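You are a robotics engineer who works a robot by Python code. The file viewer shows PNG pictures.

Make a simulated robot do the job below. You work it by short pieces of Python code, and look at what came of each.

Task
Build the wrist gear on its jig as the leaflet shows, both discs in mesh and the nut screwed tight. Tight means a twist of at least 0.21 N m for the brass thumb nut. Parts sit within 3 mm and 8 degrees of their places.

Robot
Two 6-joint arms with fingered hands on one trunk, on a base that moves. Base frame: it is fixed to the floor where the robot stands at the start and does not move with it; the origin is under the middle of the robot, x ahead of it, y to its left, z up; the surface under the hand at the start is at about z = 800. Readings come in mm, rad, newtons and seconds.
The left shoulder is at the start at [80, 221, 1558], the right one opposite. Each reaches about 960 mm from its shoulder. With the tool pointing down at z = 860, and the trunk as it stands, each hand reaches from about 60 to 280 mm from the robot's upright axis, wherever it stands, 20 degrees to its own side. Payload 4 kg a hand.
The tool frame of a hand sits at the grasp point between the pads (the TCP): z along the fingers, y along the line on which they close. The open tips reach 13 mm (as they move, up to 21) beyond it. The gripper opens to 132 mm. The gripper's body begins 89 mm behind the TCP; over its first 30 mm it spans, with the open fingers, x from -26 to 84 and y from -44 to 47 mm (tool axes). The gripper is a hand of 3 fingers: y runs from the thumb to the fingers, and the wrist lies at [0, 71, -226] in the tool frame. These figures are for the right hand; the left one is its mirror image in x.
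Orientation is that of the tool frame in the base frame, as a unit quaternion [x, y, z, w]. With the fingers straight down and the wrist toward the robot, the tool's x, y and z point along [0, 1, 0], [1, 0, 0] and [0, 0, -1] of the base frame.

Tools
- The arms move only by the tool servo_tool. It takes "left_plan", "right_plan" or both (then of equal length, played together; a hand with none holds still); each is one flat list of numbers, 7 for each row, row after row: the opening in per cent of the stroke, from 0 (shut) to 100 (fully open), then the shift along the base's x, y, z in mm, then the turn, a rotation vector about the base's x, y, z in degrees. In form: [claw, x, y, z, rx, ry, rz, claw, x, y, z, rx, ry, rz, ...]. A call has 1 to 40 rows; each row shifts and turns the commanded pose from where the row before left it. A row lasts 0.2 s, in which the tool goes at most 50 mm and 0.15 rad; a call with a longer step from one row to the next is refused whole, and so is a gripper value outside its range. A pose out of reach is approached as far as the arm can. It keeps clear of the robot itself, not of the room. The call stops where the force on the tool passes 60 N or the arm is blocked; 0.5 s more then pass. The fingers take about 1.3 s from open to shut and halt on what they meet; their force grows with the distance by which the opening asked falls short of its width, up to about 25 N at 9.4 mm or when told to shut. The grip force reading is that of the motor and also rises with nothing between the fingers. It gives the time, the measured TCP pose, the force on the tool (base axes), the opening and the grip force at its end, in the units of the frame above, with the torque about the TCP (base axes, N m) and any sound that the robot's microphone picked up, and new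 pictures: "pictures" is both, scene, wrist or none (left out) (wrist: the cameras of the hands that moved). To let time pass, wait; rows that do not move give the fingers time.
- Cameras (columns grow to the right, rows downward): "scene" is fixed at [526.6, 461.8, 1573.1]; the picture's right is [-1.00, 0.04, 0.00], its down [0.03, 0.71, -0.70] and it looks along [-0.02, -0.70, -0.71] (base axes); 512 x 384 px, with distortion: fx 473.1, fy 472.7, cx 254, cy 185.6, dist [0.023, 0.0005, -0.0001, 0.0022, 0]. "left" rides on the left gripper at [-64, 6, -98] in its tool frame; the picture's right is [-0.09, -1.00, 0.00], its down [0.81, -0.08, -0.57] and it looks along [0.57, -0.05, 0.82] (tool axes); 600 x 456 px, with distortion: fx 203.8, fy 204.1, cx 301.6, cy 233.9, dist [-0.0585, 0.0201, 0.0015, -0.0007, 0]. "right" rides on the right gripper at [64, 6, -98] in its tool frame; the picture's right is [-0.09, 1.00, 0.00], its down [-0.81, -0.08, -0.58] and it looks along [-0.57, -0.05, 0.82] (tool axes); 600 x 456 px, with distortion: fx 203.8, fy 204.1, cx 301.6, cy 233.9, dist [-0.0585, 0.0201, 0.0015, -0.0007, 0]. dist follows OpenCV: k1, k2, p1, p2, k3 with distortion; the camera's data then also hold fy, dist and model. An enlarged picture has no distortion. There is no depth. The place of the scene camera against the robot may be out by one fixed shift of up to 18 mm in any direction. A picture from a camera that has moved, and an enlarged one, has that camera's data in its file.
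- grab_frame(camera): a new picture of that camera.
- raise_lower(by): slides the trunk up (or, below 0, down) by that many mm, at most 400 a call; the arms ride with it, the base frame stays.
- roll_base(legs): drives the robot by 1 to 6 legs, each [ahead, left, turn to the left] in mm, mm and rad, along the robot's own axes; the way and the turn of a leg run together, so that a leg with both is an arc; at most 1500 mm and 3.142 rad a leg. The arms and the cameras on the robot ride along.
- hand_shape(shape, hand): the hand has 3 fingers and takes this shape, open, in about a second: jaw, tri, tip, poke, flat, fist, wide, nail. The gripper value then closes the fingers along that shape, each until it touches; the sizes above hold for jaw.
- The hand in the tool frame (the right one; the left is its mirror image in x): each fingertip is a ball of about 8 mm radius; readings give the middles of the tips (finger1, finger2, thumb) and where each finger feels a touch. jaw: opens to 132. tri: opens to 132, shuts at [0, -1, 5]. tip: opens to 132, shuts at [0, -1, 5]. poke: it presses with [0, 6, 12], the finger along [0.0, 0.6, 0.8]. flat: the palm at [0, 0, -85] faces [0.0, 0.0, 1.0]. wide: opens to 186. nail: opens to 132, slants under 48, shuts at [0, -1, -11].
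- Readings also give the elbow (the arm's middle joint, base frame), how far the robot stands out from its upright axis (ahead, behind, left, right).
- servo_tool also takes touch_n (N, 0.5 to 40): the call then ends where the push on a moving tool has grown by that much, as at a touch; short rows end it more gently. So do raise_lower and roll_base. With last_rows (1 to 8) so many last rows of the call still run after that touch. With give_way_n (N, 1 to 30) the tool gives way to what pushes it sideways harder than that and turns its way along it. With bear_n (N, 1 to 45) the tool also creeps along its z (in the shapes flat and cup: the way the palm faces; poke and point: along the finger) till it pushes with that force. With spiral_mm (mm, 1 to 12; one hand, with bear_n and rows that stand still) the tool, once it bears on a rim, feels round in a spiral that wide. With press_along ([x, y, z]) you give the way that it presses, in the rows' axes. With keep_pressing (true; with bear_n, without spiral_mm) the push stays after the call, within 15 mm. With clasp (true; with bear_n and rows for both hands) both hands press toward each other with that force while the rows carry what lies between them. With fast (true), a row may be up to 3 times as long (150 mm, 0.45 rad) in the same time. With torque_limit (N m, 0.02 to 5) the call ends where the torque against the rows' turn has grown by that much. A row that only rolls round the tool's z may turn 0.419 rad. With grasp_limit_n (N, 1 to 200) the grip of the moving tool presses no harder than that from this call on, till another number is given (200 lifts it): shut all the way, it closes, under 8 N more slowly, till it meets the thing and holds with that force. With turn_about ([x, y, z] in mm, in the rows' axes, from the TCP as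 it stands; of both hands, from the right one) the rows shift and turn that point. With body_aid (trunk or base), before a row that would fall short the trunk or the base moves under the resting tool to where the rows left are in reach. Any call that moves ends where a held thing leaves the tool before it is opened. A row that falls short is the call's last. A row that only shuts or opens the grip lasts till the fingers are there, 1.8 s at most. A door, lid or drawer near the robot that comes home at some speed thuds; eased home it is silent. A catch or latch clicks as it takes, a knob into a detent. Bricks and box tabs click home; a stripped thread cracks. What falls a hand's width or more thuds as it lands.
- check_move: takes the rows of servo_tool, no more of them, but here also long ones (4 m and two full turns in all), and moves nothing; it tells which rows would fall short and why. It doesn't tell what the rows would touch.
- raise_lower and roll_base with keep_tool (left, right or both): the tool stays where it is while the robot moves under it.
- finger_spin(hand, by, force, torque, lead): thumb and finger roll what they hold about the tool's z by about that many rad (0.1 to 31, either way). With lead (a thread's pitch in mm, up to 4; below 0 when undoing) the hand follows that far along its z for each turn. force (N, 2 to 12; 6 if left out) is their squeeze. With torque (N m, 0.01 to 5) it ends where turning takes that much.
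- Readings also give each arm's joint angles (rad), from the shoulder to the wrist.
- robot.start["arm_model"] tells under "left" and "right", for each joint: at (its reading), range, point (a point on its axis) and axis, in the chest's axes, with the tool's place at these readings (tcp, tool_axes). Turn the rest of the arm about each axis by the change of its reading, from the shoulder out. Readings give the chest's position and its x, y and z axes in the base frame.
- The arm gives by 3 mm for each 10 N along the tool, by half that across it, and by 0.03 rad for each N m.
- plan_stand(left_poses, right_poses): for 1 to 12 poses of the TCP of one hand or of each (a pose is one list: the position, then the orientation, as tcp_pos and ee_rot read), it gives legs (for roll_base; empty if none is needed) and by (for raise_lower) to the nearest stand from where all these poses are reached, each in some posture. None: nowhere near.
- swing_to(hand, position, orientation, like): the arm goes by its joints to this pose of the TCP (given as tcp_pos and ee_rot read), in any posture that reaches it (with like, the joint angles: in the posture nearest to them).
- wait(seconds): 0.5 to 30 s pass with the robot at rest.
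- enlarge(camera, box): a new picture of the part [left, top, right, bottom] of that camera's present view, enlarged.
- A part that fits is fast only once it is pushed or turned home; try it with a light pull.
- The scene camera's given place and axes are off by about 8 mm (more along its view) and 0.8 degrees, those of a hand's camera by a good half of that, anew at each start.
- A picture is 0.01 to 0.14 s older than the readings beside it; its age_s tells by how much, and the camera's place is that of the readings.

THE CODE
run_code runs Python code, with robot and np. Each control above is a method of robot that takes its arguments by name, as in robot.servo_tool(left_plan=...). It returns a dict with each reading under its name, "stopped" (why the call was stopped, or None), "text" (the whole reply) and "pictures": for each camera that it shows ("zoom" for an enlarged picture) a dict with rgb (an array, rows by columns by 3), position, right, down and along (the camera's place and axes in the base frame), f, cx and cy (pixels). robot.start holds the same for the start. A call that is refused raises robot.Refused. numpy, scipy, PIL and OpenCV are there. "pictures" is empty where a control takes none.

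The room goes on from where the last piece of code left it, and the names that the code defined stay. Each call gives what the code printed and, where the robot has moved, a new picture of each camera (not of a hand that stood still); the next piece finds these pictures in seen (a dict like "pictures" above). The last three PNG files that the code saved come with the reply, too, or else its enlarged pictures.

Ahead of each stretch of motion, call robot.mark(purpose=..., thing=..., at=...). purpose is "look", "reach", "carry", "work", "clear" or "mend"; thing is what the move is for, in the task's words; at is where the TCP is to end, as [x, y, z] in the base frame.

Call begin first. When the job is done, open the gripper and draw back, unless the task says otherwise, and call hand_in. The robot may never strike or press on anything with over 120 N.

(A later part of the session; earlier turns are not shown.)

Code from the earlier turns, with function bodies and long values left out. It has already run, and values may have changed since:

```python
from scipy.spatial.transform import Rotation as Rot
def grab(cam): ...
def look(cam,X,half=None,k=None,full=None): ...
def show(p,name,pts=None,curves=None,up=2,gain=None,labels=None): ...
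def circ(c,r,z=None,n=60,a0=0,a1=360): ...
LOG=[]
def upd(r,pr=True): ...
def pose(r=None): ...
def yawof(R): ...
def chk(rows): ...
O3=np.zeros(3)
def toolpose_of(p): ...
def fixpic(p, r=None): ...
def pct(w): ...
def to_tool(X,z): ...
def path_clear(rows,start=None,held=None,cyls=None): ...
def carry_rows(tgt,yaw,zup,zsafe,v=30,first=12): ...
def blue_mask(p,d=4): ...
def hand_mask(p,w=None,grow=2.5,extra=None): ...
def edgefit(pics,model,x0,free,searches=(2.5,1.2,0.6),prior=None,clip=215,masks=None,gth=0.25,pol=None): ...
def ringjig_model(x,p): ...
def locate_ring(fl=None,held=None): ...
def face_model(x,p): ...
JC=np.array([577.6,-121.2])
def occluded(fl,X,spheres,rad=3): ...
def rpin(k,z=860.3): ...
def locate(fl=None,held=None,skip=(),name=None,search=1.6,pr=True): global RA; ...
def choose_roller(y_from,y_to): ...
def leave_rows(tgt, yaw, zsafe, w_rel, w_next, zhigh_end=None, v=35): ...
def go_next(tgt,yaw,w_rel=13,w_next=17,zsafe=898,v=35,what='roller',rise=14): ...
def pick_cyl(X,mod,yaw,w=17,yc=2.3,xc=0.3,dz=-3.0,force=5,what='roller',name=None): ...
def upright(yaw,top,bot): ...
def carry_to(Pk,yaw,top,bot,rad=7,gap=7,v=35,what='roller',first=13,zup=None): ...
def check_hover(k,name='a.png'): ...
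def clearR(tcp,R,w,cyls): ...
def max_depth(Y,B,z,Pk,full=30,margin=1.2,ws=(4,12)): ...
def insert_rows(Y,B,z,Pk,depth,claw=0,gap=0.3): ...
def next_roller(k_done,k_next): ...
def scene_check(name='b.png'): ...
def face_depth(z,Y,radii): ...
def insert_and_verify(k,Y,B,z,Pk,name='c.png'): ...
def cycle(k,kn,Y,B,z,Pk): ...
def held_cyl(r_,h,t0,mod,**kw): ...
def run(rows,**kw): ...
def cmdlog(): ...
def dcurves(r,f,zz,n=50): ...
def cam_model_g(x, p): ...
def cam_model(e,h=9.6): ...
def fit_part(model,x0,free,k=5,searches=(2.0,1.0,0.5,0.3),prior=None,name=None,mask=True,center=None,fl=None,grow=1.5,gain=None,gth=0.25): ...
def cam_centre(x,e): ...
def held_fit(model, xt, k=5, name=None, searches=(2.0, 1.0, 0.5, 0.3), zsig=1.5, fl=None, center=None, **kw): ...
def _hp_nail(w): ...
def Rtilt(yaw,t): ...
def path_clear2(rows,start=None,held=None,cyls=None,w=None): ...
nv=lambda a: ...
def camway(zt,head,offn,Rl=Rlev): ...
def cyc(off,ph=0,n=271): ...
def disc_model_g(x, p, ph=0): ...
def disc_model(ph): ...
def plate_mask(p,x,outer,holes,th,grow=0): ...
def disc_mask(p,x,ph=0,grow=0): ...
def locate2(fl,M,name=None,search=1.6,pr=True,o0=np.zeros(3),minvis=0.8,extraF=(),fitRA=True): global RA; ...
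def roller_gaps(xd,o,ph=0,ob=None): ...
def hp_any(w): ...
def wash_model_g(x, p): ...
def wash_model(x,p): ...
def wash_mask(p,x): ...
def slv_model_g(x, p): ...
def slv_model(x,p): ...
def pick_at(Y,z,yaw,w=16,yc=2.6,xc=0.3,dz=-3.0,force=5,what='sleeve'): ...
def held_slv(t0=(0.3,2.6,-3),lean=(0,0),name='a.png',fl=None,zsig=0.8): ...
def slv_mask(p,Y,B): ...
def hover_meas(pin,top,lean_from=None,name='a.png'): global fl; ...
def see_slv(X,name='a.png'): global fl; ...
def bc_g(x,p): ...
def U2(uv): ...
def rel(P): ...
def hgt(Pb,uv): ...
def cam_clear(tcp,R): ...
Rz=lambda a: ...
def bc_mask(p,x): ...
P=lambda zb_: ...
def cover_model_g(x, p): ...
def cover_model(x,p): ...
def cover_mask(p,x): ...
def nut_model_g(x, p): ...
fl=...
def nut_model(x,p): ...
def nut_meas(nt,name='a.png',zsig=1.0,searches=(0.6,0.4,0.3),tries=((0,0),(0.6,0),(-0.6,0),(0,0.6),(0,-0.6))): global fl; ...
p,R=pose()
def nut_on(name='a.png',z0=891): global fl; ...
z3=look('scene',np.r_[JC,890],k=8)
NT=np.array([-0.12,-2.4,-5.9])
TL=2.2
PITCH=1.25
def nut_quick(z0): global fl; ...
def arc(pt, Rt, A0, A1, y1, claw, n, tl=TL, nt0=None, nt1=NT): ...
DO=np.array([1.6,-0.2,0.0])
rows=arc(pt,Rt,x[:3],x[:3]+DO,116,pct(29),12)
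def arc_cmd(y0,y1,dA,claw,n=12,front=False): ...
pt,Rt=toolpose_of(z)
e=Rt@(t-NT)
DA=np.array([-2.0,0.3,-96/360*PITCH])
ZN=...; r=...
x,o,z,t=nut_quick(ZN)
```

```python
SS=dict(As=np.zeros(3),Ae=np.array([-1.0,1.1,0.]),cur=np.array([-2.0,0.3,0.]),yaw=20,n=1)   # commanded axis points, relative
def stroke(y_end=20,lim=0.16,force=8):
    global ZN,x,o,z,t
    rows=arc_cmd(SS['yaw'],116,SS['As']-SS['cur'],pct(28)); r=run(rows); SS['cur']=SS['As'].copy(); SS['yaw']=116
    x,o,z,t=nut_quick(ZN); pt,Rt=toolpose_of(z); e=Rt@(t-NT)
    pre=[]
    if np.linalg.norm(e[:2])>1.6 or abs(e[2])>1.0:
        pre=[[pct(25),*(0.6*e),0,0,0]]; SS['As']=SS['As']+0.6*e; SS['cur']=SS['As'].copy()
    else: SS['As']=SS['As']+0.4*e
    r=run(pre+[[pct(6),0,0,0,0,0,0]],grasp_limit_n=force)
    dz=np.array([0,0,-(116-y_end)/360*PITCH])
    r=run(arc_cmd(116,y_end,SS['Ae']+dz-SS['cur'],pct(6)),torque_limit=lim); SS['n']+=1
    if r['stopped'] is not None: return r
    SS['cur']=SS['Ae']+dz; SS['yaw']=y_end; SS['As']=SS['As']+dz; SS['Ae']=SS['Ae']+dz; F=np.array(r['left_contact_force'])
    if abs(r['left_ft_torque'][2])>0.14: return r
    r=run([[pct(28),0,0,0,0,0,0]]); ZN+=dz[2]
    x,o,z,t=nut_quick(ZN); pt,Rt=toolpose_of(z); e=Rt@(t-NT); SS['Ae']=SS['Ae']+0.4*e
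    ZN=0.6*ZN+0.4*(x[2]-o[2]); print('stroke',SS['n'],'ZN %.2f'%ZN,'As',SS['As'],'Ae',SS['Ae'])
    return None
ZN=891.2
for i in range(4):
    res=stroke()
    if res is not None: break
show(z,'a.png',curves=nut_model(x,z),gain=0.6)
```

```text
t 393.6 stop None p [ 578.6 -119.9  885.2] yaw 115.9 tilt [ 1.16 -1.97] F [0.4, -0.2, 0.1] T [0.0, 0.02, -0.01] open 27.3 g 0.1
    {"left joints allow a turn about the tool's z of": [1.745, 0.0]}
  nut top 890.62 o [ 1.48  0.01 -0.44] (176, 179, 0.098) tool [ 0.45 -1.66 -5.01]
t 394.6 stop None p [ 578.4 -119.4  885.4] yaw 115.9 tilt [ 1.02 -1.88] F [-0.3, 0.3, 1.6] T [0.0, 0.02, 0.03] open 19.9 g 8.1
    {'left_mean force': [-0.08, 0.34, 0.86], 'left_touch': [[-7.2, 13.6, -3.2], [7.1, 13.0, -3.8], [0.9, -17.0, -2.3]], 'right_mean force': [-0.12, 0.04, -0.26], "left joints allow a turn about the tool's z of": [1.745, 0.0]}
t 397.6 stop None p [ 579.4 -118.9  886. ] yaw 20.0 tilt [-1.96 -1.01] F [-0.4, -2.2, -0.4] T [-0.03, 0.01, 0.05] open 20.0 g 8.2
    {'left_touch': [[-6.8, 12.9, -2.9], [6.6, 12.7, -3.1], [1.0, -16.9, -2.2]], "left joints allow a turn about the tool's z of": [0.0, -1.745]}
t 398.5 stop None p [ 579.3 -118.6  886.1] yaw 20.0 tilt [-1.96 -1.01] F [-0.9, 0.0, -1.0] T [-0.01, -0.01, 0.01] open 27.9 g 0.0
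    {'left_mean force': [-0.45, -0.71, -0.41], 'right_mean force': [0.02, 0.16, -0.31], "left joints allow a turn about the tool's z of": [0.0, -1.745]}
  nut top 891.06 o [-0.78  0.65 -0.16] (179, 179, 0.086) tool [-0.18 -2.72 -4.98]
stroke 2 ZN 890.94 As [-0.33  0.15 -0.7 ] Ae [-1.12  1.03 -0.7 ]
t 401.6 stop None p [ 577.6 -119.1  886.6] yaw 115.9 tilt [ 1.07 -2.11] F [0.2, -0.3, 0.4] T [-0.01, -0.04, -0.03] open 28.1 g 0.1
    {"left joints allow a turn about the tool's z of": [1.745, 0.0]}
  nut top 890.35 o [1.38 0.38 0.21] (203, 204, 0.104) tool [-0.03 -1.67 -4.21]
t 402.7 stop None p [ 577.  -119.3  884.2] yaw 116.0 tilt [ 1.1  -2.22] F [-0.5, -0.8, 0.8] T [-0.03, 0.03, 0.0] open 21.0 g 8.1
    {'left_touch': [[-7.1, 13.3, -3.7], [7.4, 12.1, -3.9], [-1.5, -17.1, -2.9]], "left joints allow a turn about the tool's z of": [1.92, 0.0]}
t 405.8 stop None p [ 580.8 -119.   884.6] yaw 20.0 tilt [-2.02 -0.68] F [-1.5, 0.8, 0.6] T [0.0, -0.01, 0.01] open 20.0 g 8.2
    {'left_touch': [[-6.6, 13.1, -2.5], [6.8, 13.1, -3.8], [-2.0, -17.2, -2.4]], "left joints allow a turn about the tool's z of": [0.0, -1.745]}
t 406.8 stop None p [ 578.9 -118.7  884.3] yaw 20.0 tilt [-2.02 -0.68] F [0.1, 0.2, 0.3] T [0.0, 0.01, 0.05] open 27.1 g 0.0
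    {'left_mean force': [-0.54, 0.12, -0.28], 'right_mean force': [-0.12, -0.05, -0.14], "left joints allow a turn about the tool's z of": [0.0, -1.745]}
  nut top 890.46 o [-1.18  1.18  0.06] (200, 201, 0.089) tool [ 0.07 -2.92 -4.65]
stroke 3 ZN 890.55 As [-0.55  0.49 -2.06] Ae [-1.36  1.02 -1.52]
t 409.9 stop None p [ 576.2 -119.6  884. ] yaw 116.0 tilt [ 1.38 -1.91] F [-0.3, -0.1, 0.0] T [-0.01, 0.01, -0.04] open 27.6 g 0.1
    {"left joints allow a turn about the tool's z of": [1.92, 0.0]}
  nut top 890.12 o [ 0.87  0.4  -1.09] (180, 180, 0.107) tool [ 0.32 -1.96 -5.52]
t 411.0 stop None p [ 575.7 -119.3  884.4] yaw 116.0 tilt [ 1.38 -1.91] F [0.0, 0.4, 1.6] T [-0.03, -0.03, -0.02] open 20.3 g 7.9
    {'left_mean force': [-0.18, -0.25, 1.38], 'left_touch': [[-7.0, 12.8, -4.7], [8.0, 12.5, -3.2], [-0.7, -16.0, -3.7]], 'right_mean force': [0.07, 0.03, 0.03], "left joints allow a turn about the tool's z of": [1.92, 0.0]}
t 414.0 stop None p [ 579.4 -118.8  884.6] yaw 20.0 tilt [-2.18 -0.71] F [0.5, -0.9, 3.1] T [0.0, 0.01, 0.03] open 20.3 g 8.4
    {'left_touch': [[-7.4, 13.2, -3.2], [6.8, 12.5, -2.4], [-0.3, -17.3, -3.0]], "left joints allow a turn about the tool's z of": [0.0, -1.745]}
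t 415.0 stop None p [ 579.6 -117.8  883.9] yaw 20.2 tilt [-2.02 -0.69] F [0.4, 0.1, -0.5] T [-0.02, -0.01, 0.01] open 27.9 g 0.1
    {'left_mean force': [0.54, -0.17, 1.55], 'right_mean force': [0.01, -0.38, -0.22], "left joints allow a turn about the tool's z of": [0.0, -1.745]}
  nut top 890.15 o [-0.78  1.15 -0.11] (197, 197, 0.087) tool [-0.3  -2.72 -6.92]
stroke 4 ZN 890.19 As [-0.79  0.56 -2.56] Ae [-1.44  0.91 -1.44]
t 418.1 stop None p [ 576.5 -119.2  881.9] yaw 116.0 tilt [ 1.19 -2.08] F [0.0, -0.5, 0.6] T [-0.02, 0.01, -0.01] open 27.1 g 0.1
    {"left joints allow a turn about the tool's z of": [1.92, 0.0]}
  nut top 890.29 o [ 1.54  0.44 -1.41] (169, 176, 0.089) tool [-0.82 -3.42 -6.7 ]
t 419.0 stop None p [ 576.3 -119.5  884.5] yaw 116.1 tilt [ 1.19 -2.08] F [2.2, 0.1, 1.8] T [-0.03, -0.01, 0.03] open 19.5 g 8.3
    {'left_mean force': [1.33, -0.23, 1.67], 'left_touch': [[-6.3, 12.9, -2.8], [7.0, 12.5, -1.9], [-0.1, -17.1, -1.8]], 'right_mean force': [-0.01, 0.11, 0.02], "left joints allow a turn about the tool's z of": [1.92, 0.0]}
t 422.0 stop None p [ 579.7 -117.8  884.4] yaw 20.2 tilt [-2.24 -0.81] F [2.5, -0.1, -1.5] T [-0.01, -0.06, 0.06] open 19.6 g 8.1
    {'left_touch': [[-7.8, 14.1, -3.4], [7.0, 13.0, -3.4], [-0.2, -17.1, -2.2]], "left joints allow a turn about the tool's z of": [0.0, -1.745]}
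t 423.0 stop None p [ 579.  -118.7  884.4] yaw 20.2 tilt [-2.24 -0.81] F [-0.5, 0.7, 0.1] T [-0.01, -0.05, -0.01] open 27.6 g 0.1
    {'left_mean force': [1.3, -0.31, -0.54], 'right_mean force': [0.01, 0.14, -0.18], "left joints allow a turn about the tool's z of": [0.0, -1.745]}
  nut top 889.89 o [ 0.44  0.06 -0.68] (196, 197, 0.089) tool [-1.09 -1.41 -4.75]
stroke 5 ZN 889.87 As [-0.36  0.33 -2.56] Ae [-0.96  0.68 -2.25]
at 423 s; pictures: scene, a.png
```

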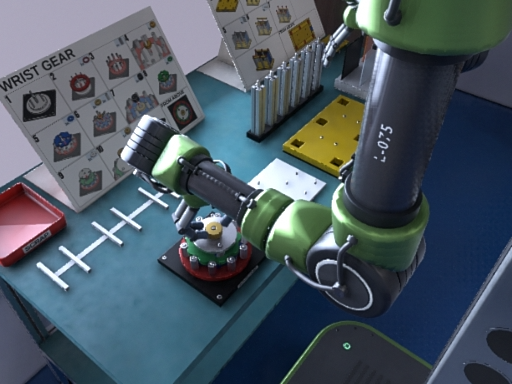

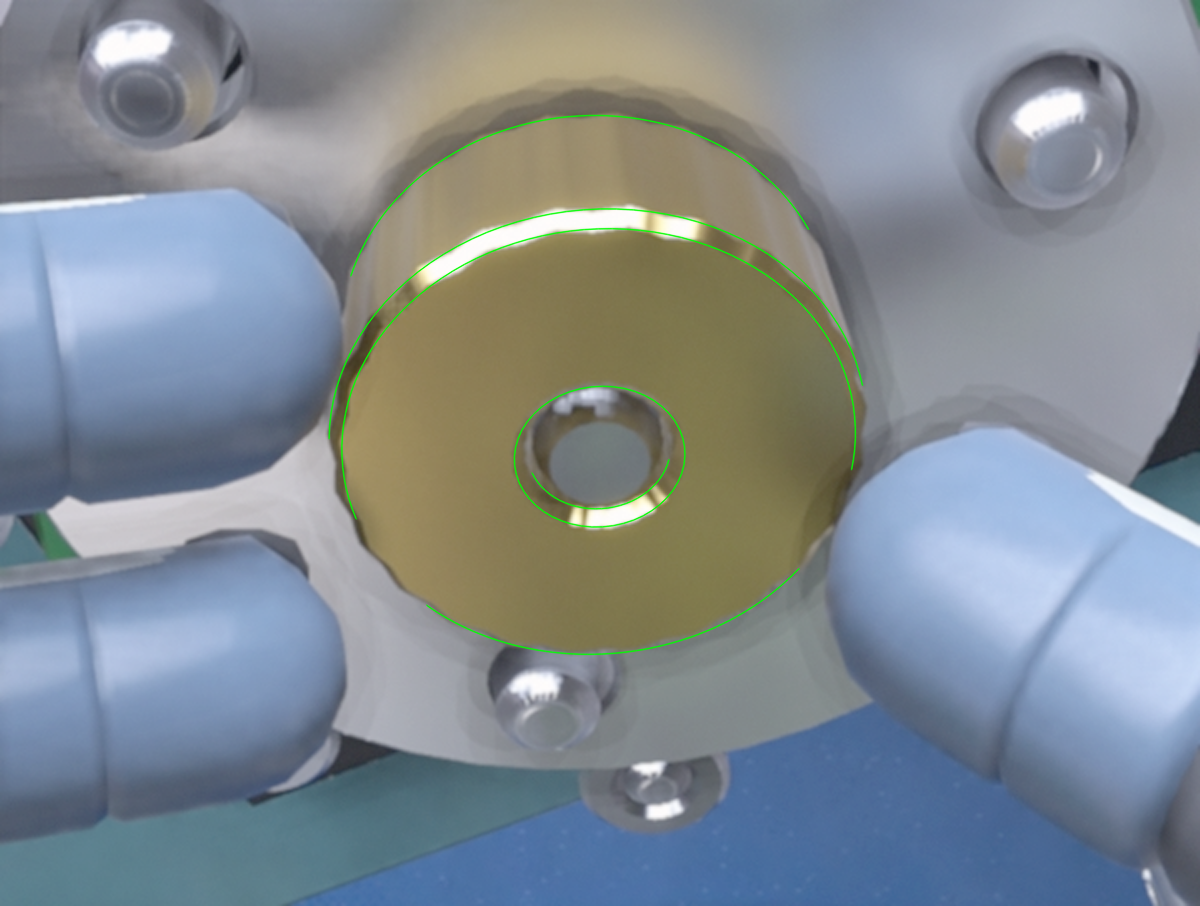

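```python
for i in range(7):
    res=stroke(lim=0.14)
    if res is not None: print(res['text'][:300]); break
if res is not None: x,o,z,t=nut_quick(ZN-0.15)
show(z,'a.png',curves=nut_model(x,z),gain=0.6)
z3=look('scene',np.r_[JC,885],k=8); show(z3,'c.png')
```

```text
T [0.02, 0.01, 0.01] open 28.2 g 0.1
    {"left joints allow a turn about the tool's z of": [1.92, 0.0]}
  nut top 889.07 o [1.28 0.47 0.59] (184, 185, 0.108) tool [ 0.51 -2.82 -6.86]
t 436.3 stop None p [ 577.  -118.9  883.3] yaw 116.1 tilt [ 1.27 -1.94] F [1.1, 0.5, 2.3] T [-0.01, -0.02, -0.01] open 19.8 g 8.0
    {'left_mean force': [0.43, 0.02, 1.67], 'left_touch': [[-6.3, 13.6, -2.6], [6.7, 13.6, -3.7], [-0.8, -17.2, -2.9]], 'right_mean force': [0.03, 0.22, -0.27], "left joints allow a turn about the tool's z of": [1.92, 0.0]}
t 439.3 stop None p [ 579.1 -119.4  883.6] yaw 20.0 tilt [-2.31 -0.9 ] F [-1.4, 4.4, -0.3] T [-0.04, 0.03, 0.01] open 18.6 g 8.3
    {'left_touch': [[-6.8, 12.8, -2.8], [6.5, 12.7, -2.2], [-1.0, -18.1, -1.7]], "left joints allow a turn about the tool's z of": [0.0, -1.745]}
t 440.8 stop None p [ 579.5 -119.4  883.6] yaw 20.0 tilt [-2.43 -0.67] F [0.5, 0.6, 0.6] T [0.0, -0.02, -0.01] open 27.7 g 0.1
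    {'left_mean force': [-0.53, 0.41, 0.93], 'right_mean force': [-0.05, -0.03, -0.02], "left joints allow a turn about the tool's z of": [0.0, -1.745]}
  nut top 889.50 o [-1.26  0.59  0.69] (181, 181, 0.084) tool [ 0.6  -2.92 -6.05]
stroke 7 ZN 889.33 As [-0.19  0.36 -2.5 ] Ae [-0.91  0.39 -3.01]
t 443.8 stop None p [ 576.6 -119.1  883. ] yaw 115.9 tilt [ 0.74 -2.18] F [0.6, -0.4, -0.1] T [0.02, -0.01, 0.0] open 27.8 g 0.0
    {"left joints allow a turn about the tool's z of": [1.92, 0.0]}
  nut top 888.65 o [ 1.11  0.37 -0.93] (174, 176, 0.105) tool [ 0.19 -2.29 -3.89]
t 444.9 stop None p [ 576.7 -118.8  883.3] yaw 116.0 tilt [ 0.88 -2.27] F [-1.5, -0.1, 3.0] T [0.02, -0.03, -0.01] open 19.9 g 7.7
    {'left_touch': [[-6.6, 14.3, -3.0], [6.9, 13.8, -2.6], [0.3, -16.7, -2.7]], "left joints allow a turn about the tool's z of": [1.92, 0.0]}
t 447.9 stop None p [ 578.4 -119.7  883.3] yaw 20.2 tilt [-2.24 -0.81] F [0.4, 5.7, 1.9] T [-0.01, 0.03, 0.04] open 19.9 g 8.1
    {'left_touch': [[-6.9, 13.9, -3.0], [6.7, 12.4, -2.8], [-0.4, -16.6, -2.3]], "left joints allow a turn about the tool's z of": [0.0, -1.745]}
t 449.3 stop None p [ 579.5 -118.9  883.7] yaw 20.2 tilt [-1.95 -0.59] F [0.5, -0.2, -0.1] T [-0.02, -0.01, -0.03] open 27.9 g 0.0
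    {'left_mean force': [0.0, 1.5, 0.66], 'right_mean force': [-0.07, 0.03, 0.15], "left joints allow a turn about the tool's z of": [0.0, -1.745]}
  nut top 888.97 o [-0.7   2.15  0.14] (176, 176, 0.09) tool [ 0.87 -1.89 -5.02]
stroke 8 ZN 888.98 As [-0.37  0.29 -4.04] Ae [-0.87  0.83 -3.7 ]
t 452.3 stop None p [ 576.  -118.9  881.3] yaw 116.0 tilt [ 1.1  -2.22] F [-0.1, 0.2, 0.8] T [-0.03, 0.02, 0.01] open 27.9 g 0.0
    {"left joints allow a turn about the tool's z of": [1.92, 0.0]}
  nut top 888.45 o [ 1.26  0.76 -0.63] (187, 189, 0.108) tool [-0.93 -2.91 -6.01]
t 453.4 stop None p [ 576.1 -119.9  881.7] yaw 116.0 tilt [ 0.99 -2.24] F [0.4, 1.3, 3.7] T [-0.08, -0.03, -0.02] open 18.9 g 8.2
    {'left_mean force': [0.28, 0.49, 2.06], 'left_touch': [[-7.4, 13.9, -2.9], [6.9, 11.3, -3.2], [-0.9, -17.1, -2.8]], 'right_mean force': [-0.1, 0.22, 0.01], "left joints allow a turn about the tool's z of": [1.92, 0.0]}
t 456.4 stop None p [ 579.5 -117.4  881.9] yaw 20.2 tilt [-2.05 -0.53] F [-2.2, 2.2, 4.4] T [-0.02, 0.03, 0.01] open 18.7 g 7.9
    {'left_touch': [[-6.7, 13.5, -2.9], [6.4, 12.1, -3.6], [0.2, -17.0, -2.5]], "left joints allow a turn about the tool's z of": [0.0, -1.745]}
t 458.4 stop None p [ 579.7 -117.3  882. ] yaw 20.2 tilt [-2.05 -0.53] F [0.4, -0.7, -0.3] T [0.02, 0.02, 0.02] open 28.5 g 0.0
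    {'left_mean force': [-0.75, 0.23, 0.78], 'right_mean force': [0.03, -0.23, -0.08], "left joints allow a turn about the tool's z of": [0.0, -1.745]}
  nut top 888.59 o [-0.79  1.65 -0.55] (163, 164, 0.086) tool [-0.68 -2.86 -5.82]
stroke 9 ZN 888.63 As [ 0.01  0.25 -4.32] Ae [-0.96  0.56 -4.06]
t 461.4 stop None p [ 578.  -119.6  881.2] yaw 116.0 tilt [ 1.13 -2.33] F [-0.2, 0.6, 0.0] T [-0.01, 0.0, 0.01] open 28.7 g 0.0
    {"left joints allow a turn about the tool's z of": [1.92, 0.0]}
  nut top 888.06 o [ 1.02 -0.5   0.  ] (178, 179, 0.102) tool [ 0.72 -2.3  -6.15]
t 462.3 stop None p [ 579.  -119.7  881.3] yaw 116.0 tilt [ 1.13 -2.33] F [-0.1, -0.4, 2.8] T [-0.04, 0.0, 0.0] open 20.6 g 8.2
    {'left_mean force': [0.03, 0.11, 1.1], 'left_touch': [[-6.5, 13.4, -3.3], [7.2, 13.0, -2.8], [-1.3, -16.8, -2.9]], 'right_mean force': [-0.09, -0.05, 0.38], "left joints allow a turn about the tool's z of": [1.92, 0.0]}
t 465.4 stop None p [ 579.4 -119.3  882.2] yaw 20.0 tilt [-2.08 -0.78] F [-1.6, 3.4, 1.8] T [0.0, 0.07, 0.03] open 19.7 g 8.2
    {'left_touch': [[-7.1, 13.0, -3.4], [7.5, 13.4, -4.0], [-0.9, -16.8, -2.3]], "left joints allow a turn about the tool's z of": [0.0, -1.745]}
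t 466.3 stop None p [ 578.7 -120.7  882.9] yaw 20.2 tilt [-2.08 -0.78] F [0.6, 0.8, -0.1] T [-0.01, -0.03, -0.01] open 28.0 g 0.1
    {'left_mean force': [-0.31, 1.47, 1.07], 'right_mean force': [-0.01, -0.08, -0.02], "left joints allow a turn about the tool's z of": [0.0, -1.745]}
  nut top 888.19 o [-1.25  0.86  0.3 ] (145, 146, 0.098) tool [ 1.93 -2.3  -6.17]
stroke 10 ZN 888.25 As [-0.31  0.14 -4.56] Ae [-1.21  1.34 -4.29]
t 469.5 stop None p [ 576.4 -119.3  881.9] yaw 116.0 tilt [ 0.91 -1.91] F [0.5, -1.3, 0.0] T [-0.01, -0.02, -0.01] open 27.0 g 0.1
    {"left joints allow a turn about the tool's z of": [1.92, 0.0]}
  nut top 887.77 o [1.35 0.2  0.38] (188, 188, 0.101) tool [-0.08 -2.96 -6.33]
t 470.6 stop None p [ 577.4 -120.4  883.1] yaw 116.0 tilt [ 0.94 -2.02] F [0.3, -0.6, 3.2] T [0.0, -0.01, -0.02] open 18.9 g 8.2
    {'left_mean force': [0.35, -0.61, 1.84], 'left_touch': [[-7.5, 14.2, -3.5], [7.5, 12.6, -3.5], [-2.0, -16.5, -1.4]], 'right_mean force': [0.12, 0.17, -0.02], "left joints allow a turn about the tool's z of": [1.92, 0.0]}
t 473.7 stop None p [ 578.2 -118.3  883.1] yaw 20.0 tilt [-1.9  -0.91] F [1.6, 0.5, 0.5] T [-0.01, 0.03, 0.03] open 18.9 g 7.7
    {'left_touch': [[-7.1, 13.7, -2.8], [7.4, 12.9, -3.0], [-1.8, -17.2, -2.2]], "left joints allow a turn about the tool's z of": [0.0, -1.745]}
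t 474.8 stop None p [ 579.  -119.8  881.2] yaw 20.2 tilt [-2.15 -0.88] F [-0.2, -0.1, 0.2] T [0.02, 0.0, 0.0] open 27.7 g 0.0
    {'left_mean force': [1.16, 0.05, 0.46], 'right_mean force': [-0.04, -0.03, -0.01], "left joints allow a turn about the tool's z of": [0.0, -1.745]}
  nut top 887.72 o [-0.31 -0.34 -0.55] (139, 139, 0.094) tool [-0.48 -1.36 -5.8 ]
stroke 11 ZN 887.84 As [-0.23 -0.06 -4.71] Ae [-0.77  1.35 -4.68]
t 477.7 stop None p [ 577.1 -121.   881.7] yaw 116.0 tilt [ 0.85 -2.16] F [-0.6, -0.6, 0.8] T [0.0, -0.03, 0.0] open 27.9 g 0.0
    {"left joints allow a turn about the tool's z of": [1.92, 0.0]}
  nut top 887.54 o [ 0.71 -0.39 -0.11] (173, 175, 0.103) tool [-0.35 -1.74 -5.16]
t 478.8 stop None p [ 577.  -120.8  881.8] yaw 116.0 tilt [ 0.85 -2.16] F [-0.5, -0.3, 0.7] T [0.02, -0.01, 0.01] open 20.6 g 7.9
    {'left_mean force': [0.1, -0.28, 1.13], 'left_touch': [[-6.7, 13.2, -4.1], [7.4, 12.7, -3.6], [0.1, -17.0, -2.0]], 'right_mean force': [-0.04, -0.05, -0.21], "left joints allow a turn about the tool's z of": [1.92, 0.0]}
t 482.9 stop stopped in row 12 (left hand): the torque grew by the amount asked; the commanded pose is now the measured one p [ 579.6 -118.1  882.5] yaw 20.9 tilt [-2.27 -0.67] F [-3.6, 0.0, 1.4] T [-0.01, -0.01, 0.08] open 21.0 g 7.9
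    {'left_touch': [[-7.2, 12.7, -4.1], [7.9, 11.9, -4.1], [-0.2, -17.1, -2.3]], "left joints allow a turn about the tool's z of": [0.0, -1.745], 'stopped in row 12 (left hand)': 'the torque grew by the amount asked; the commanded pose is now the measured one'}
time: 482.9
left_tcp_pos: [579.6, -118.1, 882.5]
left_ee_rot: [0.567, 0.824, -0.016, -0.013]
left_contact_force: [-3.6, 0.0, 1.4]
left_ft_torque: [-0.01, -0.01, 0.08]
left_opening: 21.0
left_grasp_force: 7.9
left_shape: nail
left_fingertips: [[-12.4, 17.7, -11.1], [11.5, 17.0, -11.7], [0.0, -18.3, -
  nut top 887.78 o [-0.18  0.36  0.07] (98, 100, 0.092) tool [-0.73 -2.76 -5.27]
at 483 s; pictures: scene, left, a.png, c.png
```

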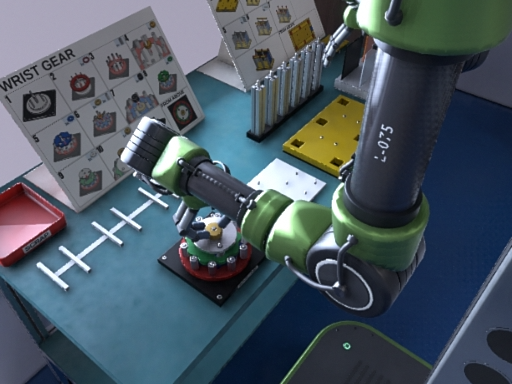

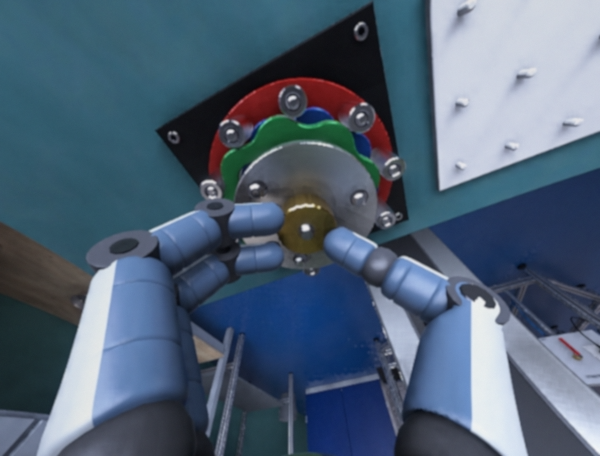

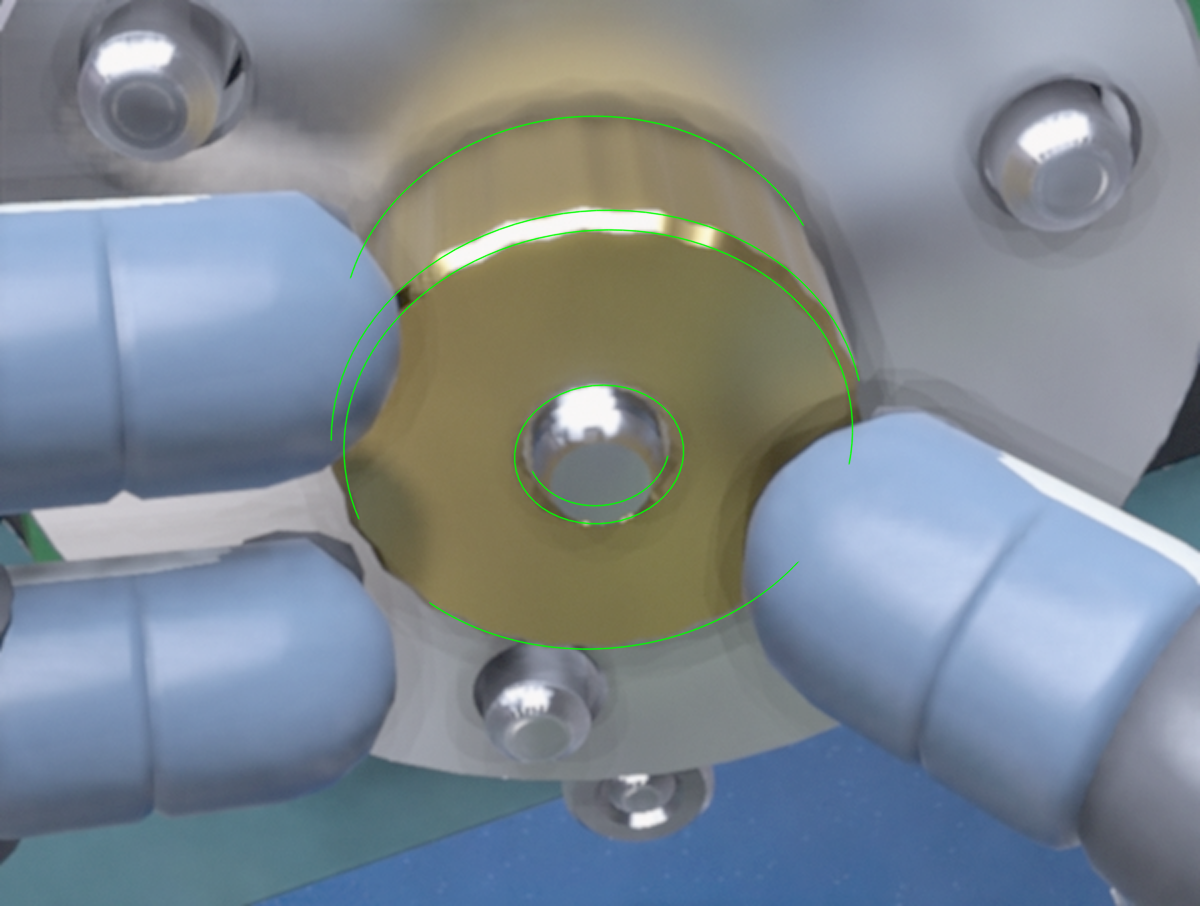

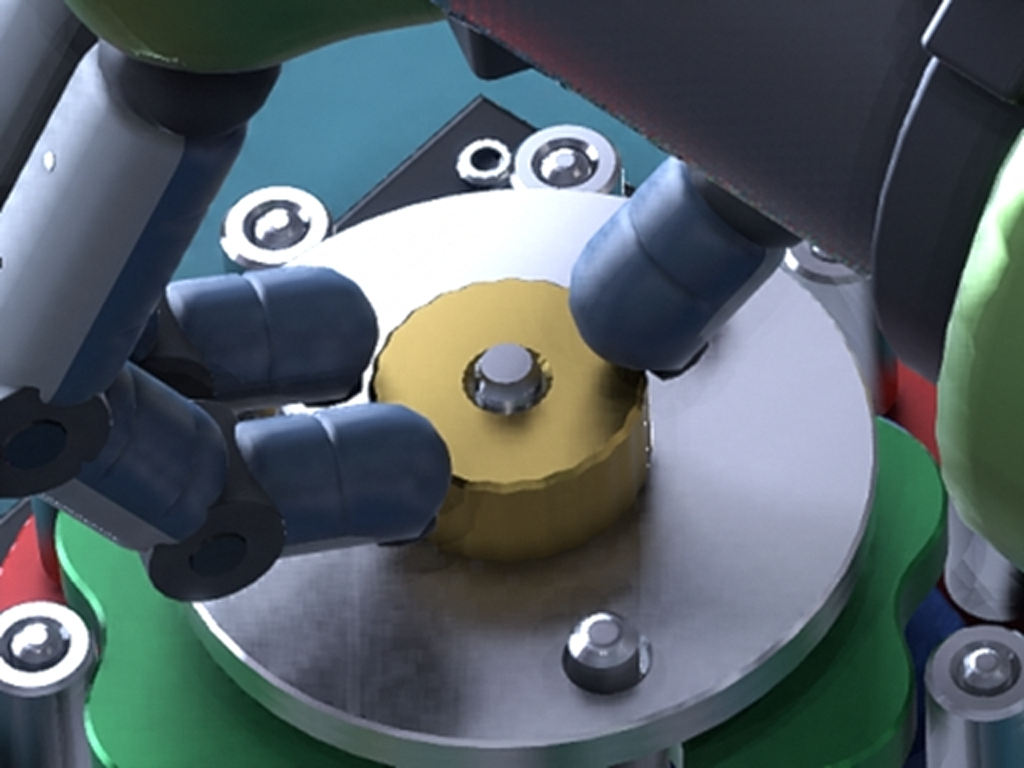

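```python
for l in LOG[-12:]:
    print(l['time'],l['stopped'],l['left_tcp_pos'],l['left_contact_force'],l['left_ft_torque'],l['left_opening'],l['left_grasp_force'],l.get('left_touch'),l.get("left joints allow a turn about the tool's z of"))
print(ZN,TL,NT,PITCH)
x,o,z,t=nut_quick(ZN)
pt,Rt=toolpose_of(z); print(pt,Rt@(t-NT))
show(z,'a.png',[],1.0)
```

```text
458.4 None [579.7, -117.3, 882.0] [0.4, -0.7, -0.3] [0.02, 0.02, 0.02] 28.5 0.0 None [0.0, -1.745]
461.4 None [578.0, -119.6, 881.2] [-0.2, 0.6, 0.0] [-0.01, 0.0, 0.01] 28.7 0.0 None [1.92, 0.0]
462.3 None [579.0, -119.7, 881.3] [-0.1, -0.4, 2.8] [-0.04, 0.0, 0.0] 20.6 8.2 [[-6.5, 13.4, -3.3], [7.2, 13.0, -2.8], [-1.3, -16.8, -2.9]] [1.92, 0.0]
465.4 None [579.4, -119.3, 882.2] [-1.6, 3.4, 1.8] [0.0, 0.07, 0.03] 19.7 8.2 [[-7.1, 13.0, -3.4], [7.5, 13.4, -4.0], [-0.9, -16.8, -2.3]] [0.0, -1.745]
466.3 None [578.7, -120.7, 882.9] [0.6, 0.8, -0.1] [-0.01, -0.03, -0.01] 28.0 0.1 None [0.0, -1.745]
469.5 None [576.4, -119.3, 881.9] [0.5, -1.3, 0.0] [-0.01, -0.02, -0.01] 27.0 0.1 None [1.92, 0.0]
470.6 None [577.4, -120.4, 883.1] [0.3, -0.6, 3.2] [0.0, -0.01, -0.02] 18.9 8.2 [[-7.5, 14.2, -3.5], [7.5, 12.6, -3.5], [-2.0, -16.5, -1.4]] [1.92, 0.0]
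473.7 None [578.2, -118.3, 883.1] [1.6, 0.5, 0.5] [-0.01, 0.03, 0.03] 18.9 7.7 [[-7.1, 13.7, -2.8], [7.4, 12.9, -3.0], [-1.8, -17.2, -2.2]] [0.0, -1.745]
474.8 None [579.0, -119.8, 881.2] [-0.2, -0.1, 0.2] [0.02, 0.0, 0.0] 27.7 0.0 None [0.0, -1.745]
477.7 None [577.1, -121.0, 881.7] [-0.6, -0.6, 0.8] [0.0, -0.03, 0.0] 27.9 0.0 None [1.92, 0.0]
478.8 None [577.0, -120.8, 881.8] [-0.5, -0.3, 0.7] [0.02, -0.01, 0.01] 20.6 7.9 [[-6.7, 13.2, -4.1], [7.4, 12.7, -3.6], [0.1, -17.0, -2.0]] [1.92, 0.0]
482.9 stopped in row 12 (left hand): the torque grew by the amount asked; the commanded pose is now the measured one [579.6, -118.1, 882.5] [-3.6, 0.0, 1.4] [-0.01, -0.01, 0.08] 21.0 7.9 [[-7.2, 12.7, -4.1], [7.9, 11.9, -4.1], [-0.2, -17.1, -2.3]] [0.0, -1.745]
887.8421123102918 2.2 [-0.12 -2.4  -5.9 ] 1.25
  nut top 887.83 o [-0.17  0.35  0.09] (94, 96, 0.096) tool [-0.76 -2.75 -5.33]
[ 579.53 -119.1   882.48] [-0.12 -0.73 -0.56]
Traceback (most recent call last):
  File "code172", line 7, in <module>
    show(z,'a.png',[],1.0)
    ~~~~^^^^^^^^^^^^^^^^^^
  File "code11", line 26, in show
    for c in curves:
             ^^^^^^
TypeError: 'float' object is not iterable
at 483 s; pictures: 2072_zoom.png, 2073_zoom.png, 2074_zoom.png
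```

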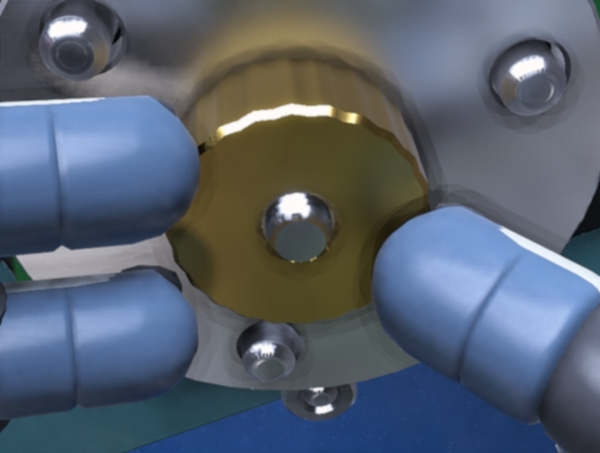

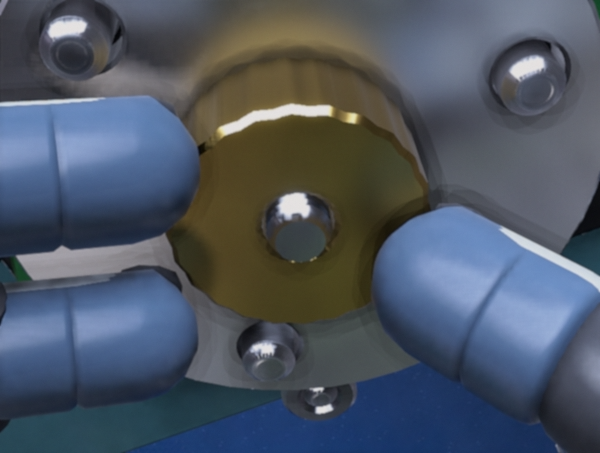

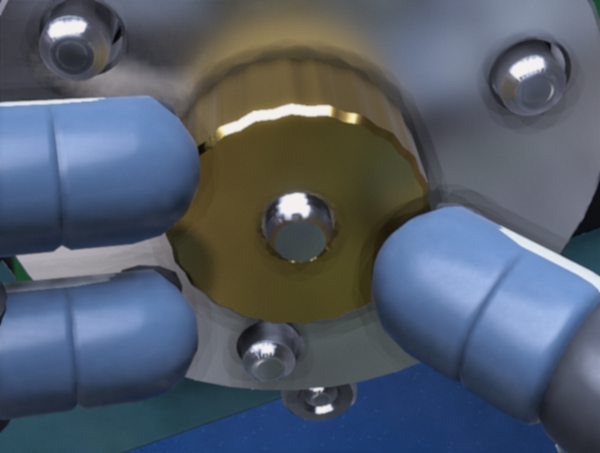

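```python
robot.mark(purpose='work',thing='brass thumb nut',at=[577.5,-120.5,881.8])
r=run([[pct(28),0,0,0,0,0,0]])
x,o,z,t=nut_quick(ZN); pt,Rt=toolpose_of(z); e=Rt@(t-NT); print('e',e)
y0=yawof(pose()[1])
r=run(arc_cmd(y0,100,np.array([0.5,-1.0,0])+0.5*e,pct(28),n=10))
x,o,z,t=nut_quick(ZN); pt,Rt=toolpose_of(z); e=Rt@(t-NT); print('e',e)
```

```text
t 483.9 stop None p [ 580.6 -118.2  881. ] yaw 20.8 tilt [-2.17 -0.73] F [0.2, -0.1, 0.1] T [-0.01, 0.02, 0.0] open 27.6 g 0.2
    {'left_mean force': [-0.93, 0.2, 0.62], 'right_mean force': [0.26, 0.15, -0.2], "left joints allow a turn about the tool's z of": [0.0, -1.745]}
  nut top 887.61 o [-0.07  0.34 -0.36] (117, 120, 0.091) tool [-0.43 -3.43 -5.58]
e [-0.87 -0.66 -0.28]
t 486.6 stop None p [ 578.1 -119.3  882.4] yaw 100.1 tilt [ 0.54 -2.25] F [0.4, 0.0, -0.2] T [0.0, 0.03, 0.01] open 27.9 g 0.1
    {"left joints allow a turn about the tool's z of": [1.571, -0.349]}
  nut top 887.08 o [ 1.5  -0.21 -0.08] (164, 165, 0.104) tool [ 0.38 -2.86 -4.31]
e [-0.39 -0.6  -1.57]
at 487 s; pictures: scene, left, 2107_zoom.png, 2108_zoom.png, 2109_zoom.png
```

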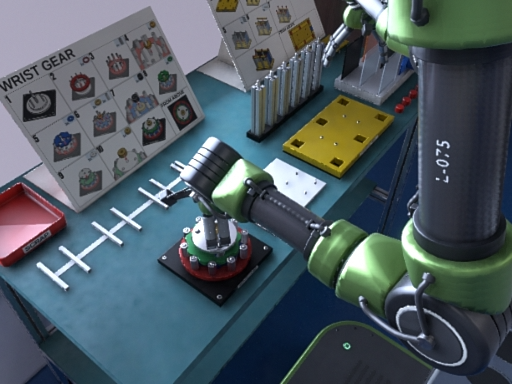

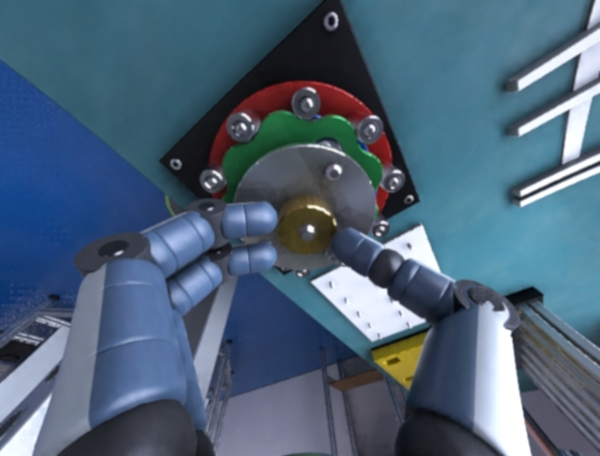

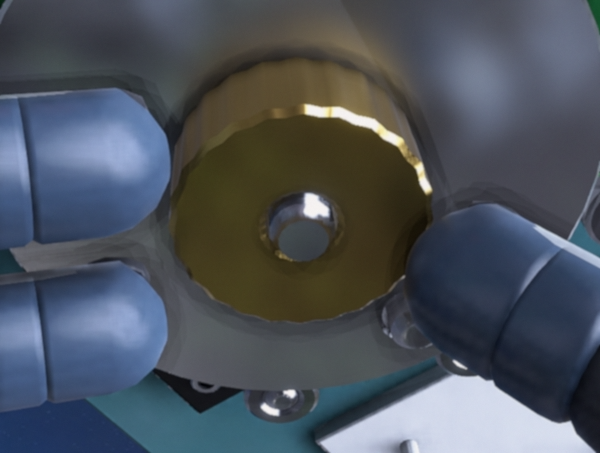

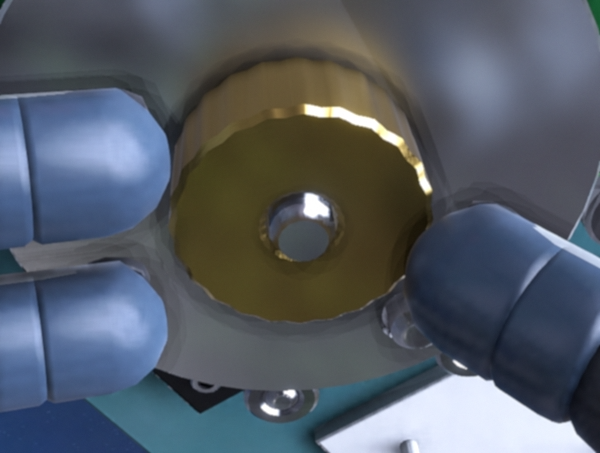

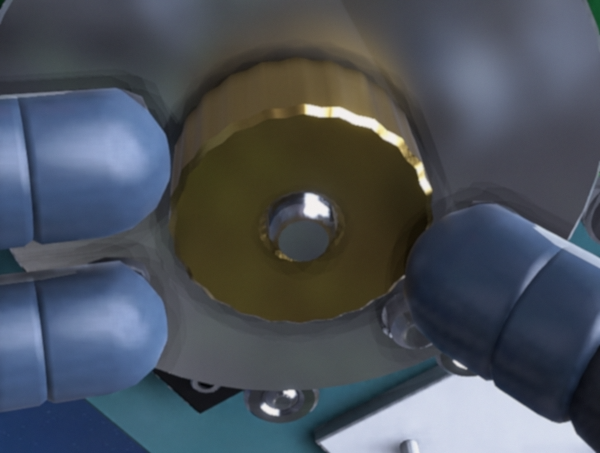

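```python
r=run([[pct(25),*(0.65*e),0,0,0],[pct(6),0,0,0,0,0,0]],grasp_limit_n=22)
print(r['left_touch'],r['left_fingertips'])
x,o,z,t=nut_quick(ZN); pt,Rt=toolpose_of(z); e=Rt@(t-NT); print('e',e)
z_before=z
```

```text
t 487.6 stop None p [ 577.6 -120.2  881.7] yaw 100.0 tilt [ 0.44 -2.38] F [1.0, -0.1, 0.2] T [0.0, 0.02, -0.05] open 21.0 g 21.6
    {'left_touch': [[-7.1, 13.0, -3.4], [7.5, 12.5, -4.5], [-1.7, -16.7, -2.5]], "left joints allow a turn about the tool's z of": [1.571, -0.349]}
[[-7.1, 13.0, -3.4], [7.5, 12.5, -4.5], [-1.7, -16.7, -2.5]] [[-12.6, 18.6, -10.8], [11.7, 18.0, -11.1], [0.3, -18.4, -12.0]]
  nut top 887.01 o [ 0.9  -0.61  0.24] (139, 139, 0.097) tool [-0.01 -1.95 -5.66]
e [-0.19  0.41 -0.26]
at 488 s; pictures: scene, left, 2126_zoom.png, 2127_zoom.png, 2128_zoom.png
```

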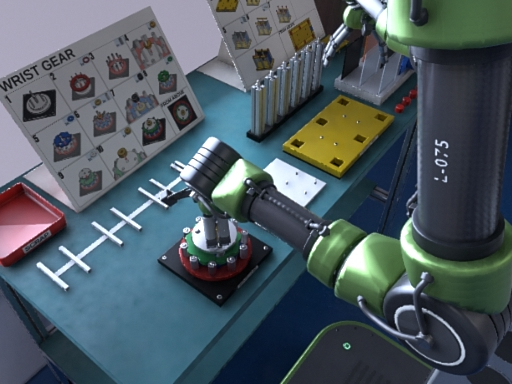

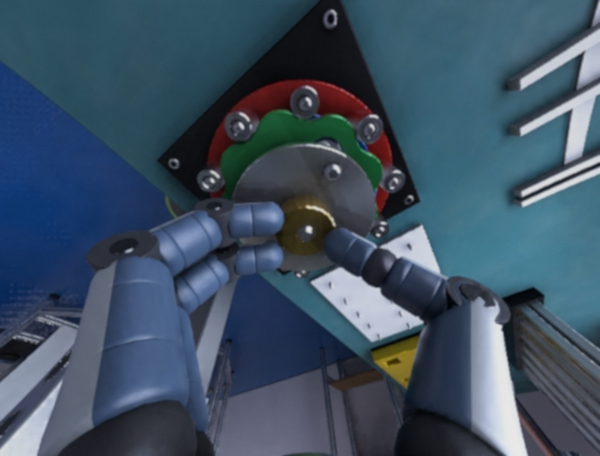

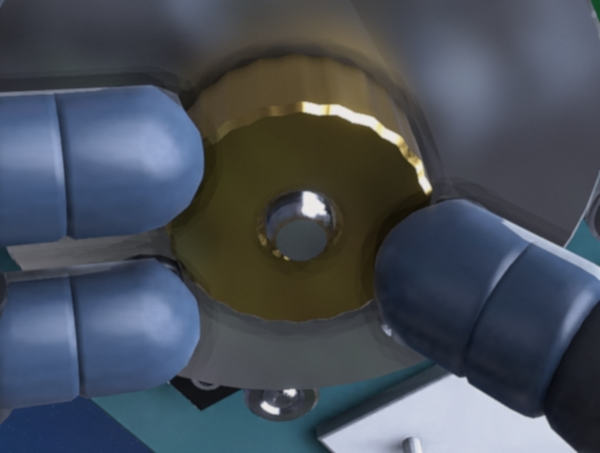

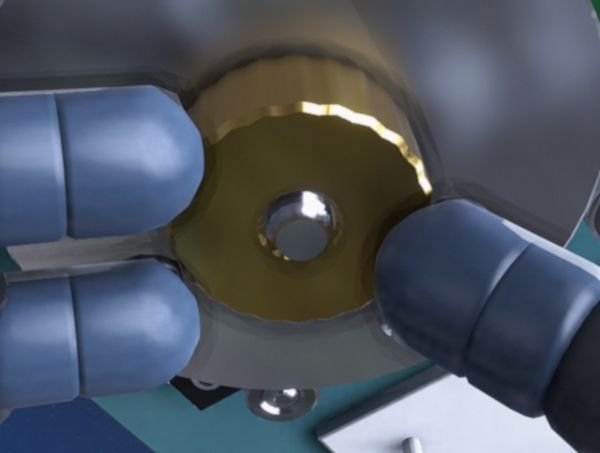

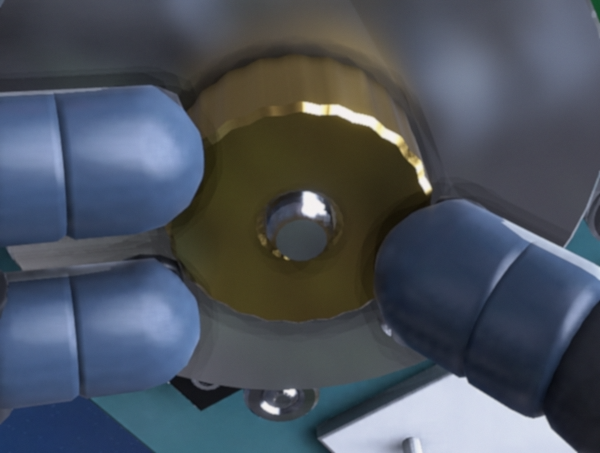

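```python
rows=arc_cmd(100,40,np.array([-0.35,0.7,-0.1]),pct(6),n=30)
r=run(rows,torque_limit=0.32)
print(r['left_touch'],r['left_fingertips'])
x,o,z,t=nut_quick(ZN); pt,Rt=toolpose_of(z); e=Rt@(t-NT); print('e',e)
z_after=z
```

```text
t 492.5 stop stopped in row 10 (left hand): the torque grew by the amount asked; the commanded pose is now the measured one p [ 577.1 -119.8  881.9] yaw 83.2 tilt [-0.36 -2.27] F [-1.8, -0.1, 0.5] T [-0.03, 0.02, 0.09] open 20.4 g 22.4
    {'left_touch': [[-7.4, 14.0, -3.2], [6.9, 11.8, -3.9], [-2.2, -17.0, -3.1]], "left joints allow a turn about the tool's z of": [1.222, -0.698], 'stopped in row 10 (left hand)': 'the torque grew by the amount asked; the commanded pose is now the measured one'}
[[-7.4, 14.0, -3.2], [6.9, 11.8, -3.9], [-2.2, -17.0, -3.1]] [[-12.6, 18.6, -10.8], [11.7, 18.0, -11.1], [0.3, -18.4, -12.0]]
  nut top 887.32 o [ 0.62 -0.14 -0.2 ] (127, 128, 0.094) tool [-0.72 -2.01 -5.59]
e [ 0.64  0.31 -0.33]
at 493 s; pictures: scene, left, 2144_zoom.png, 2145_zoom.png, 2146_zoom.png
```

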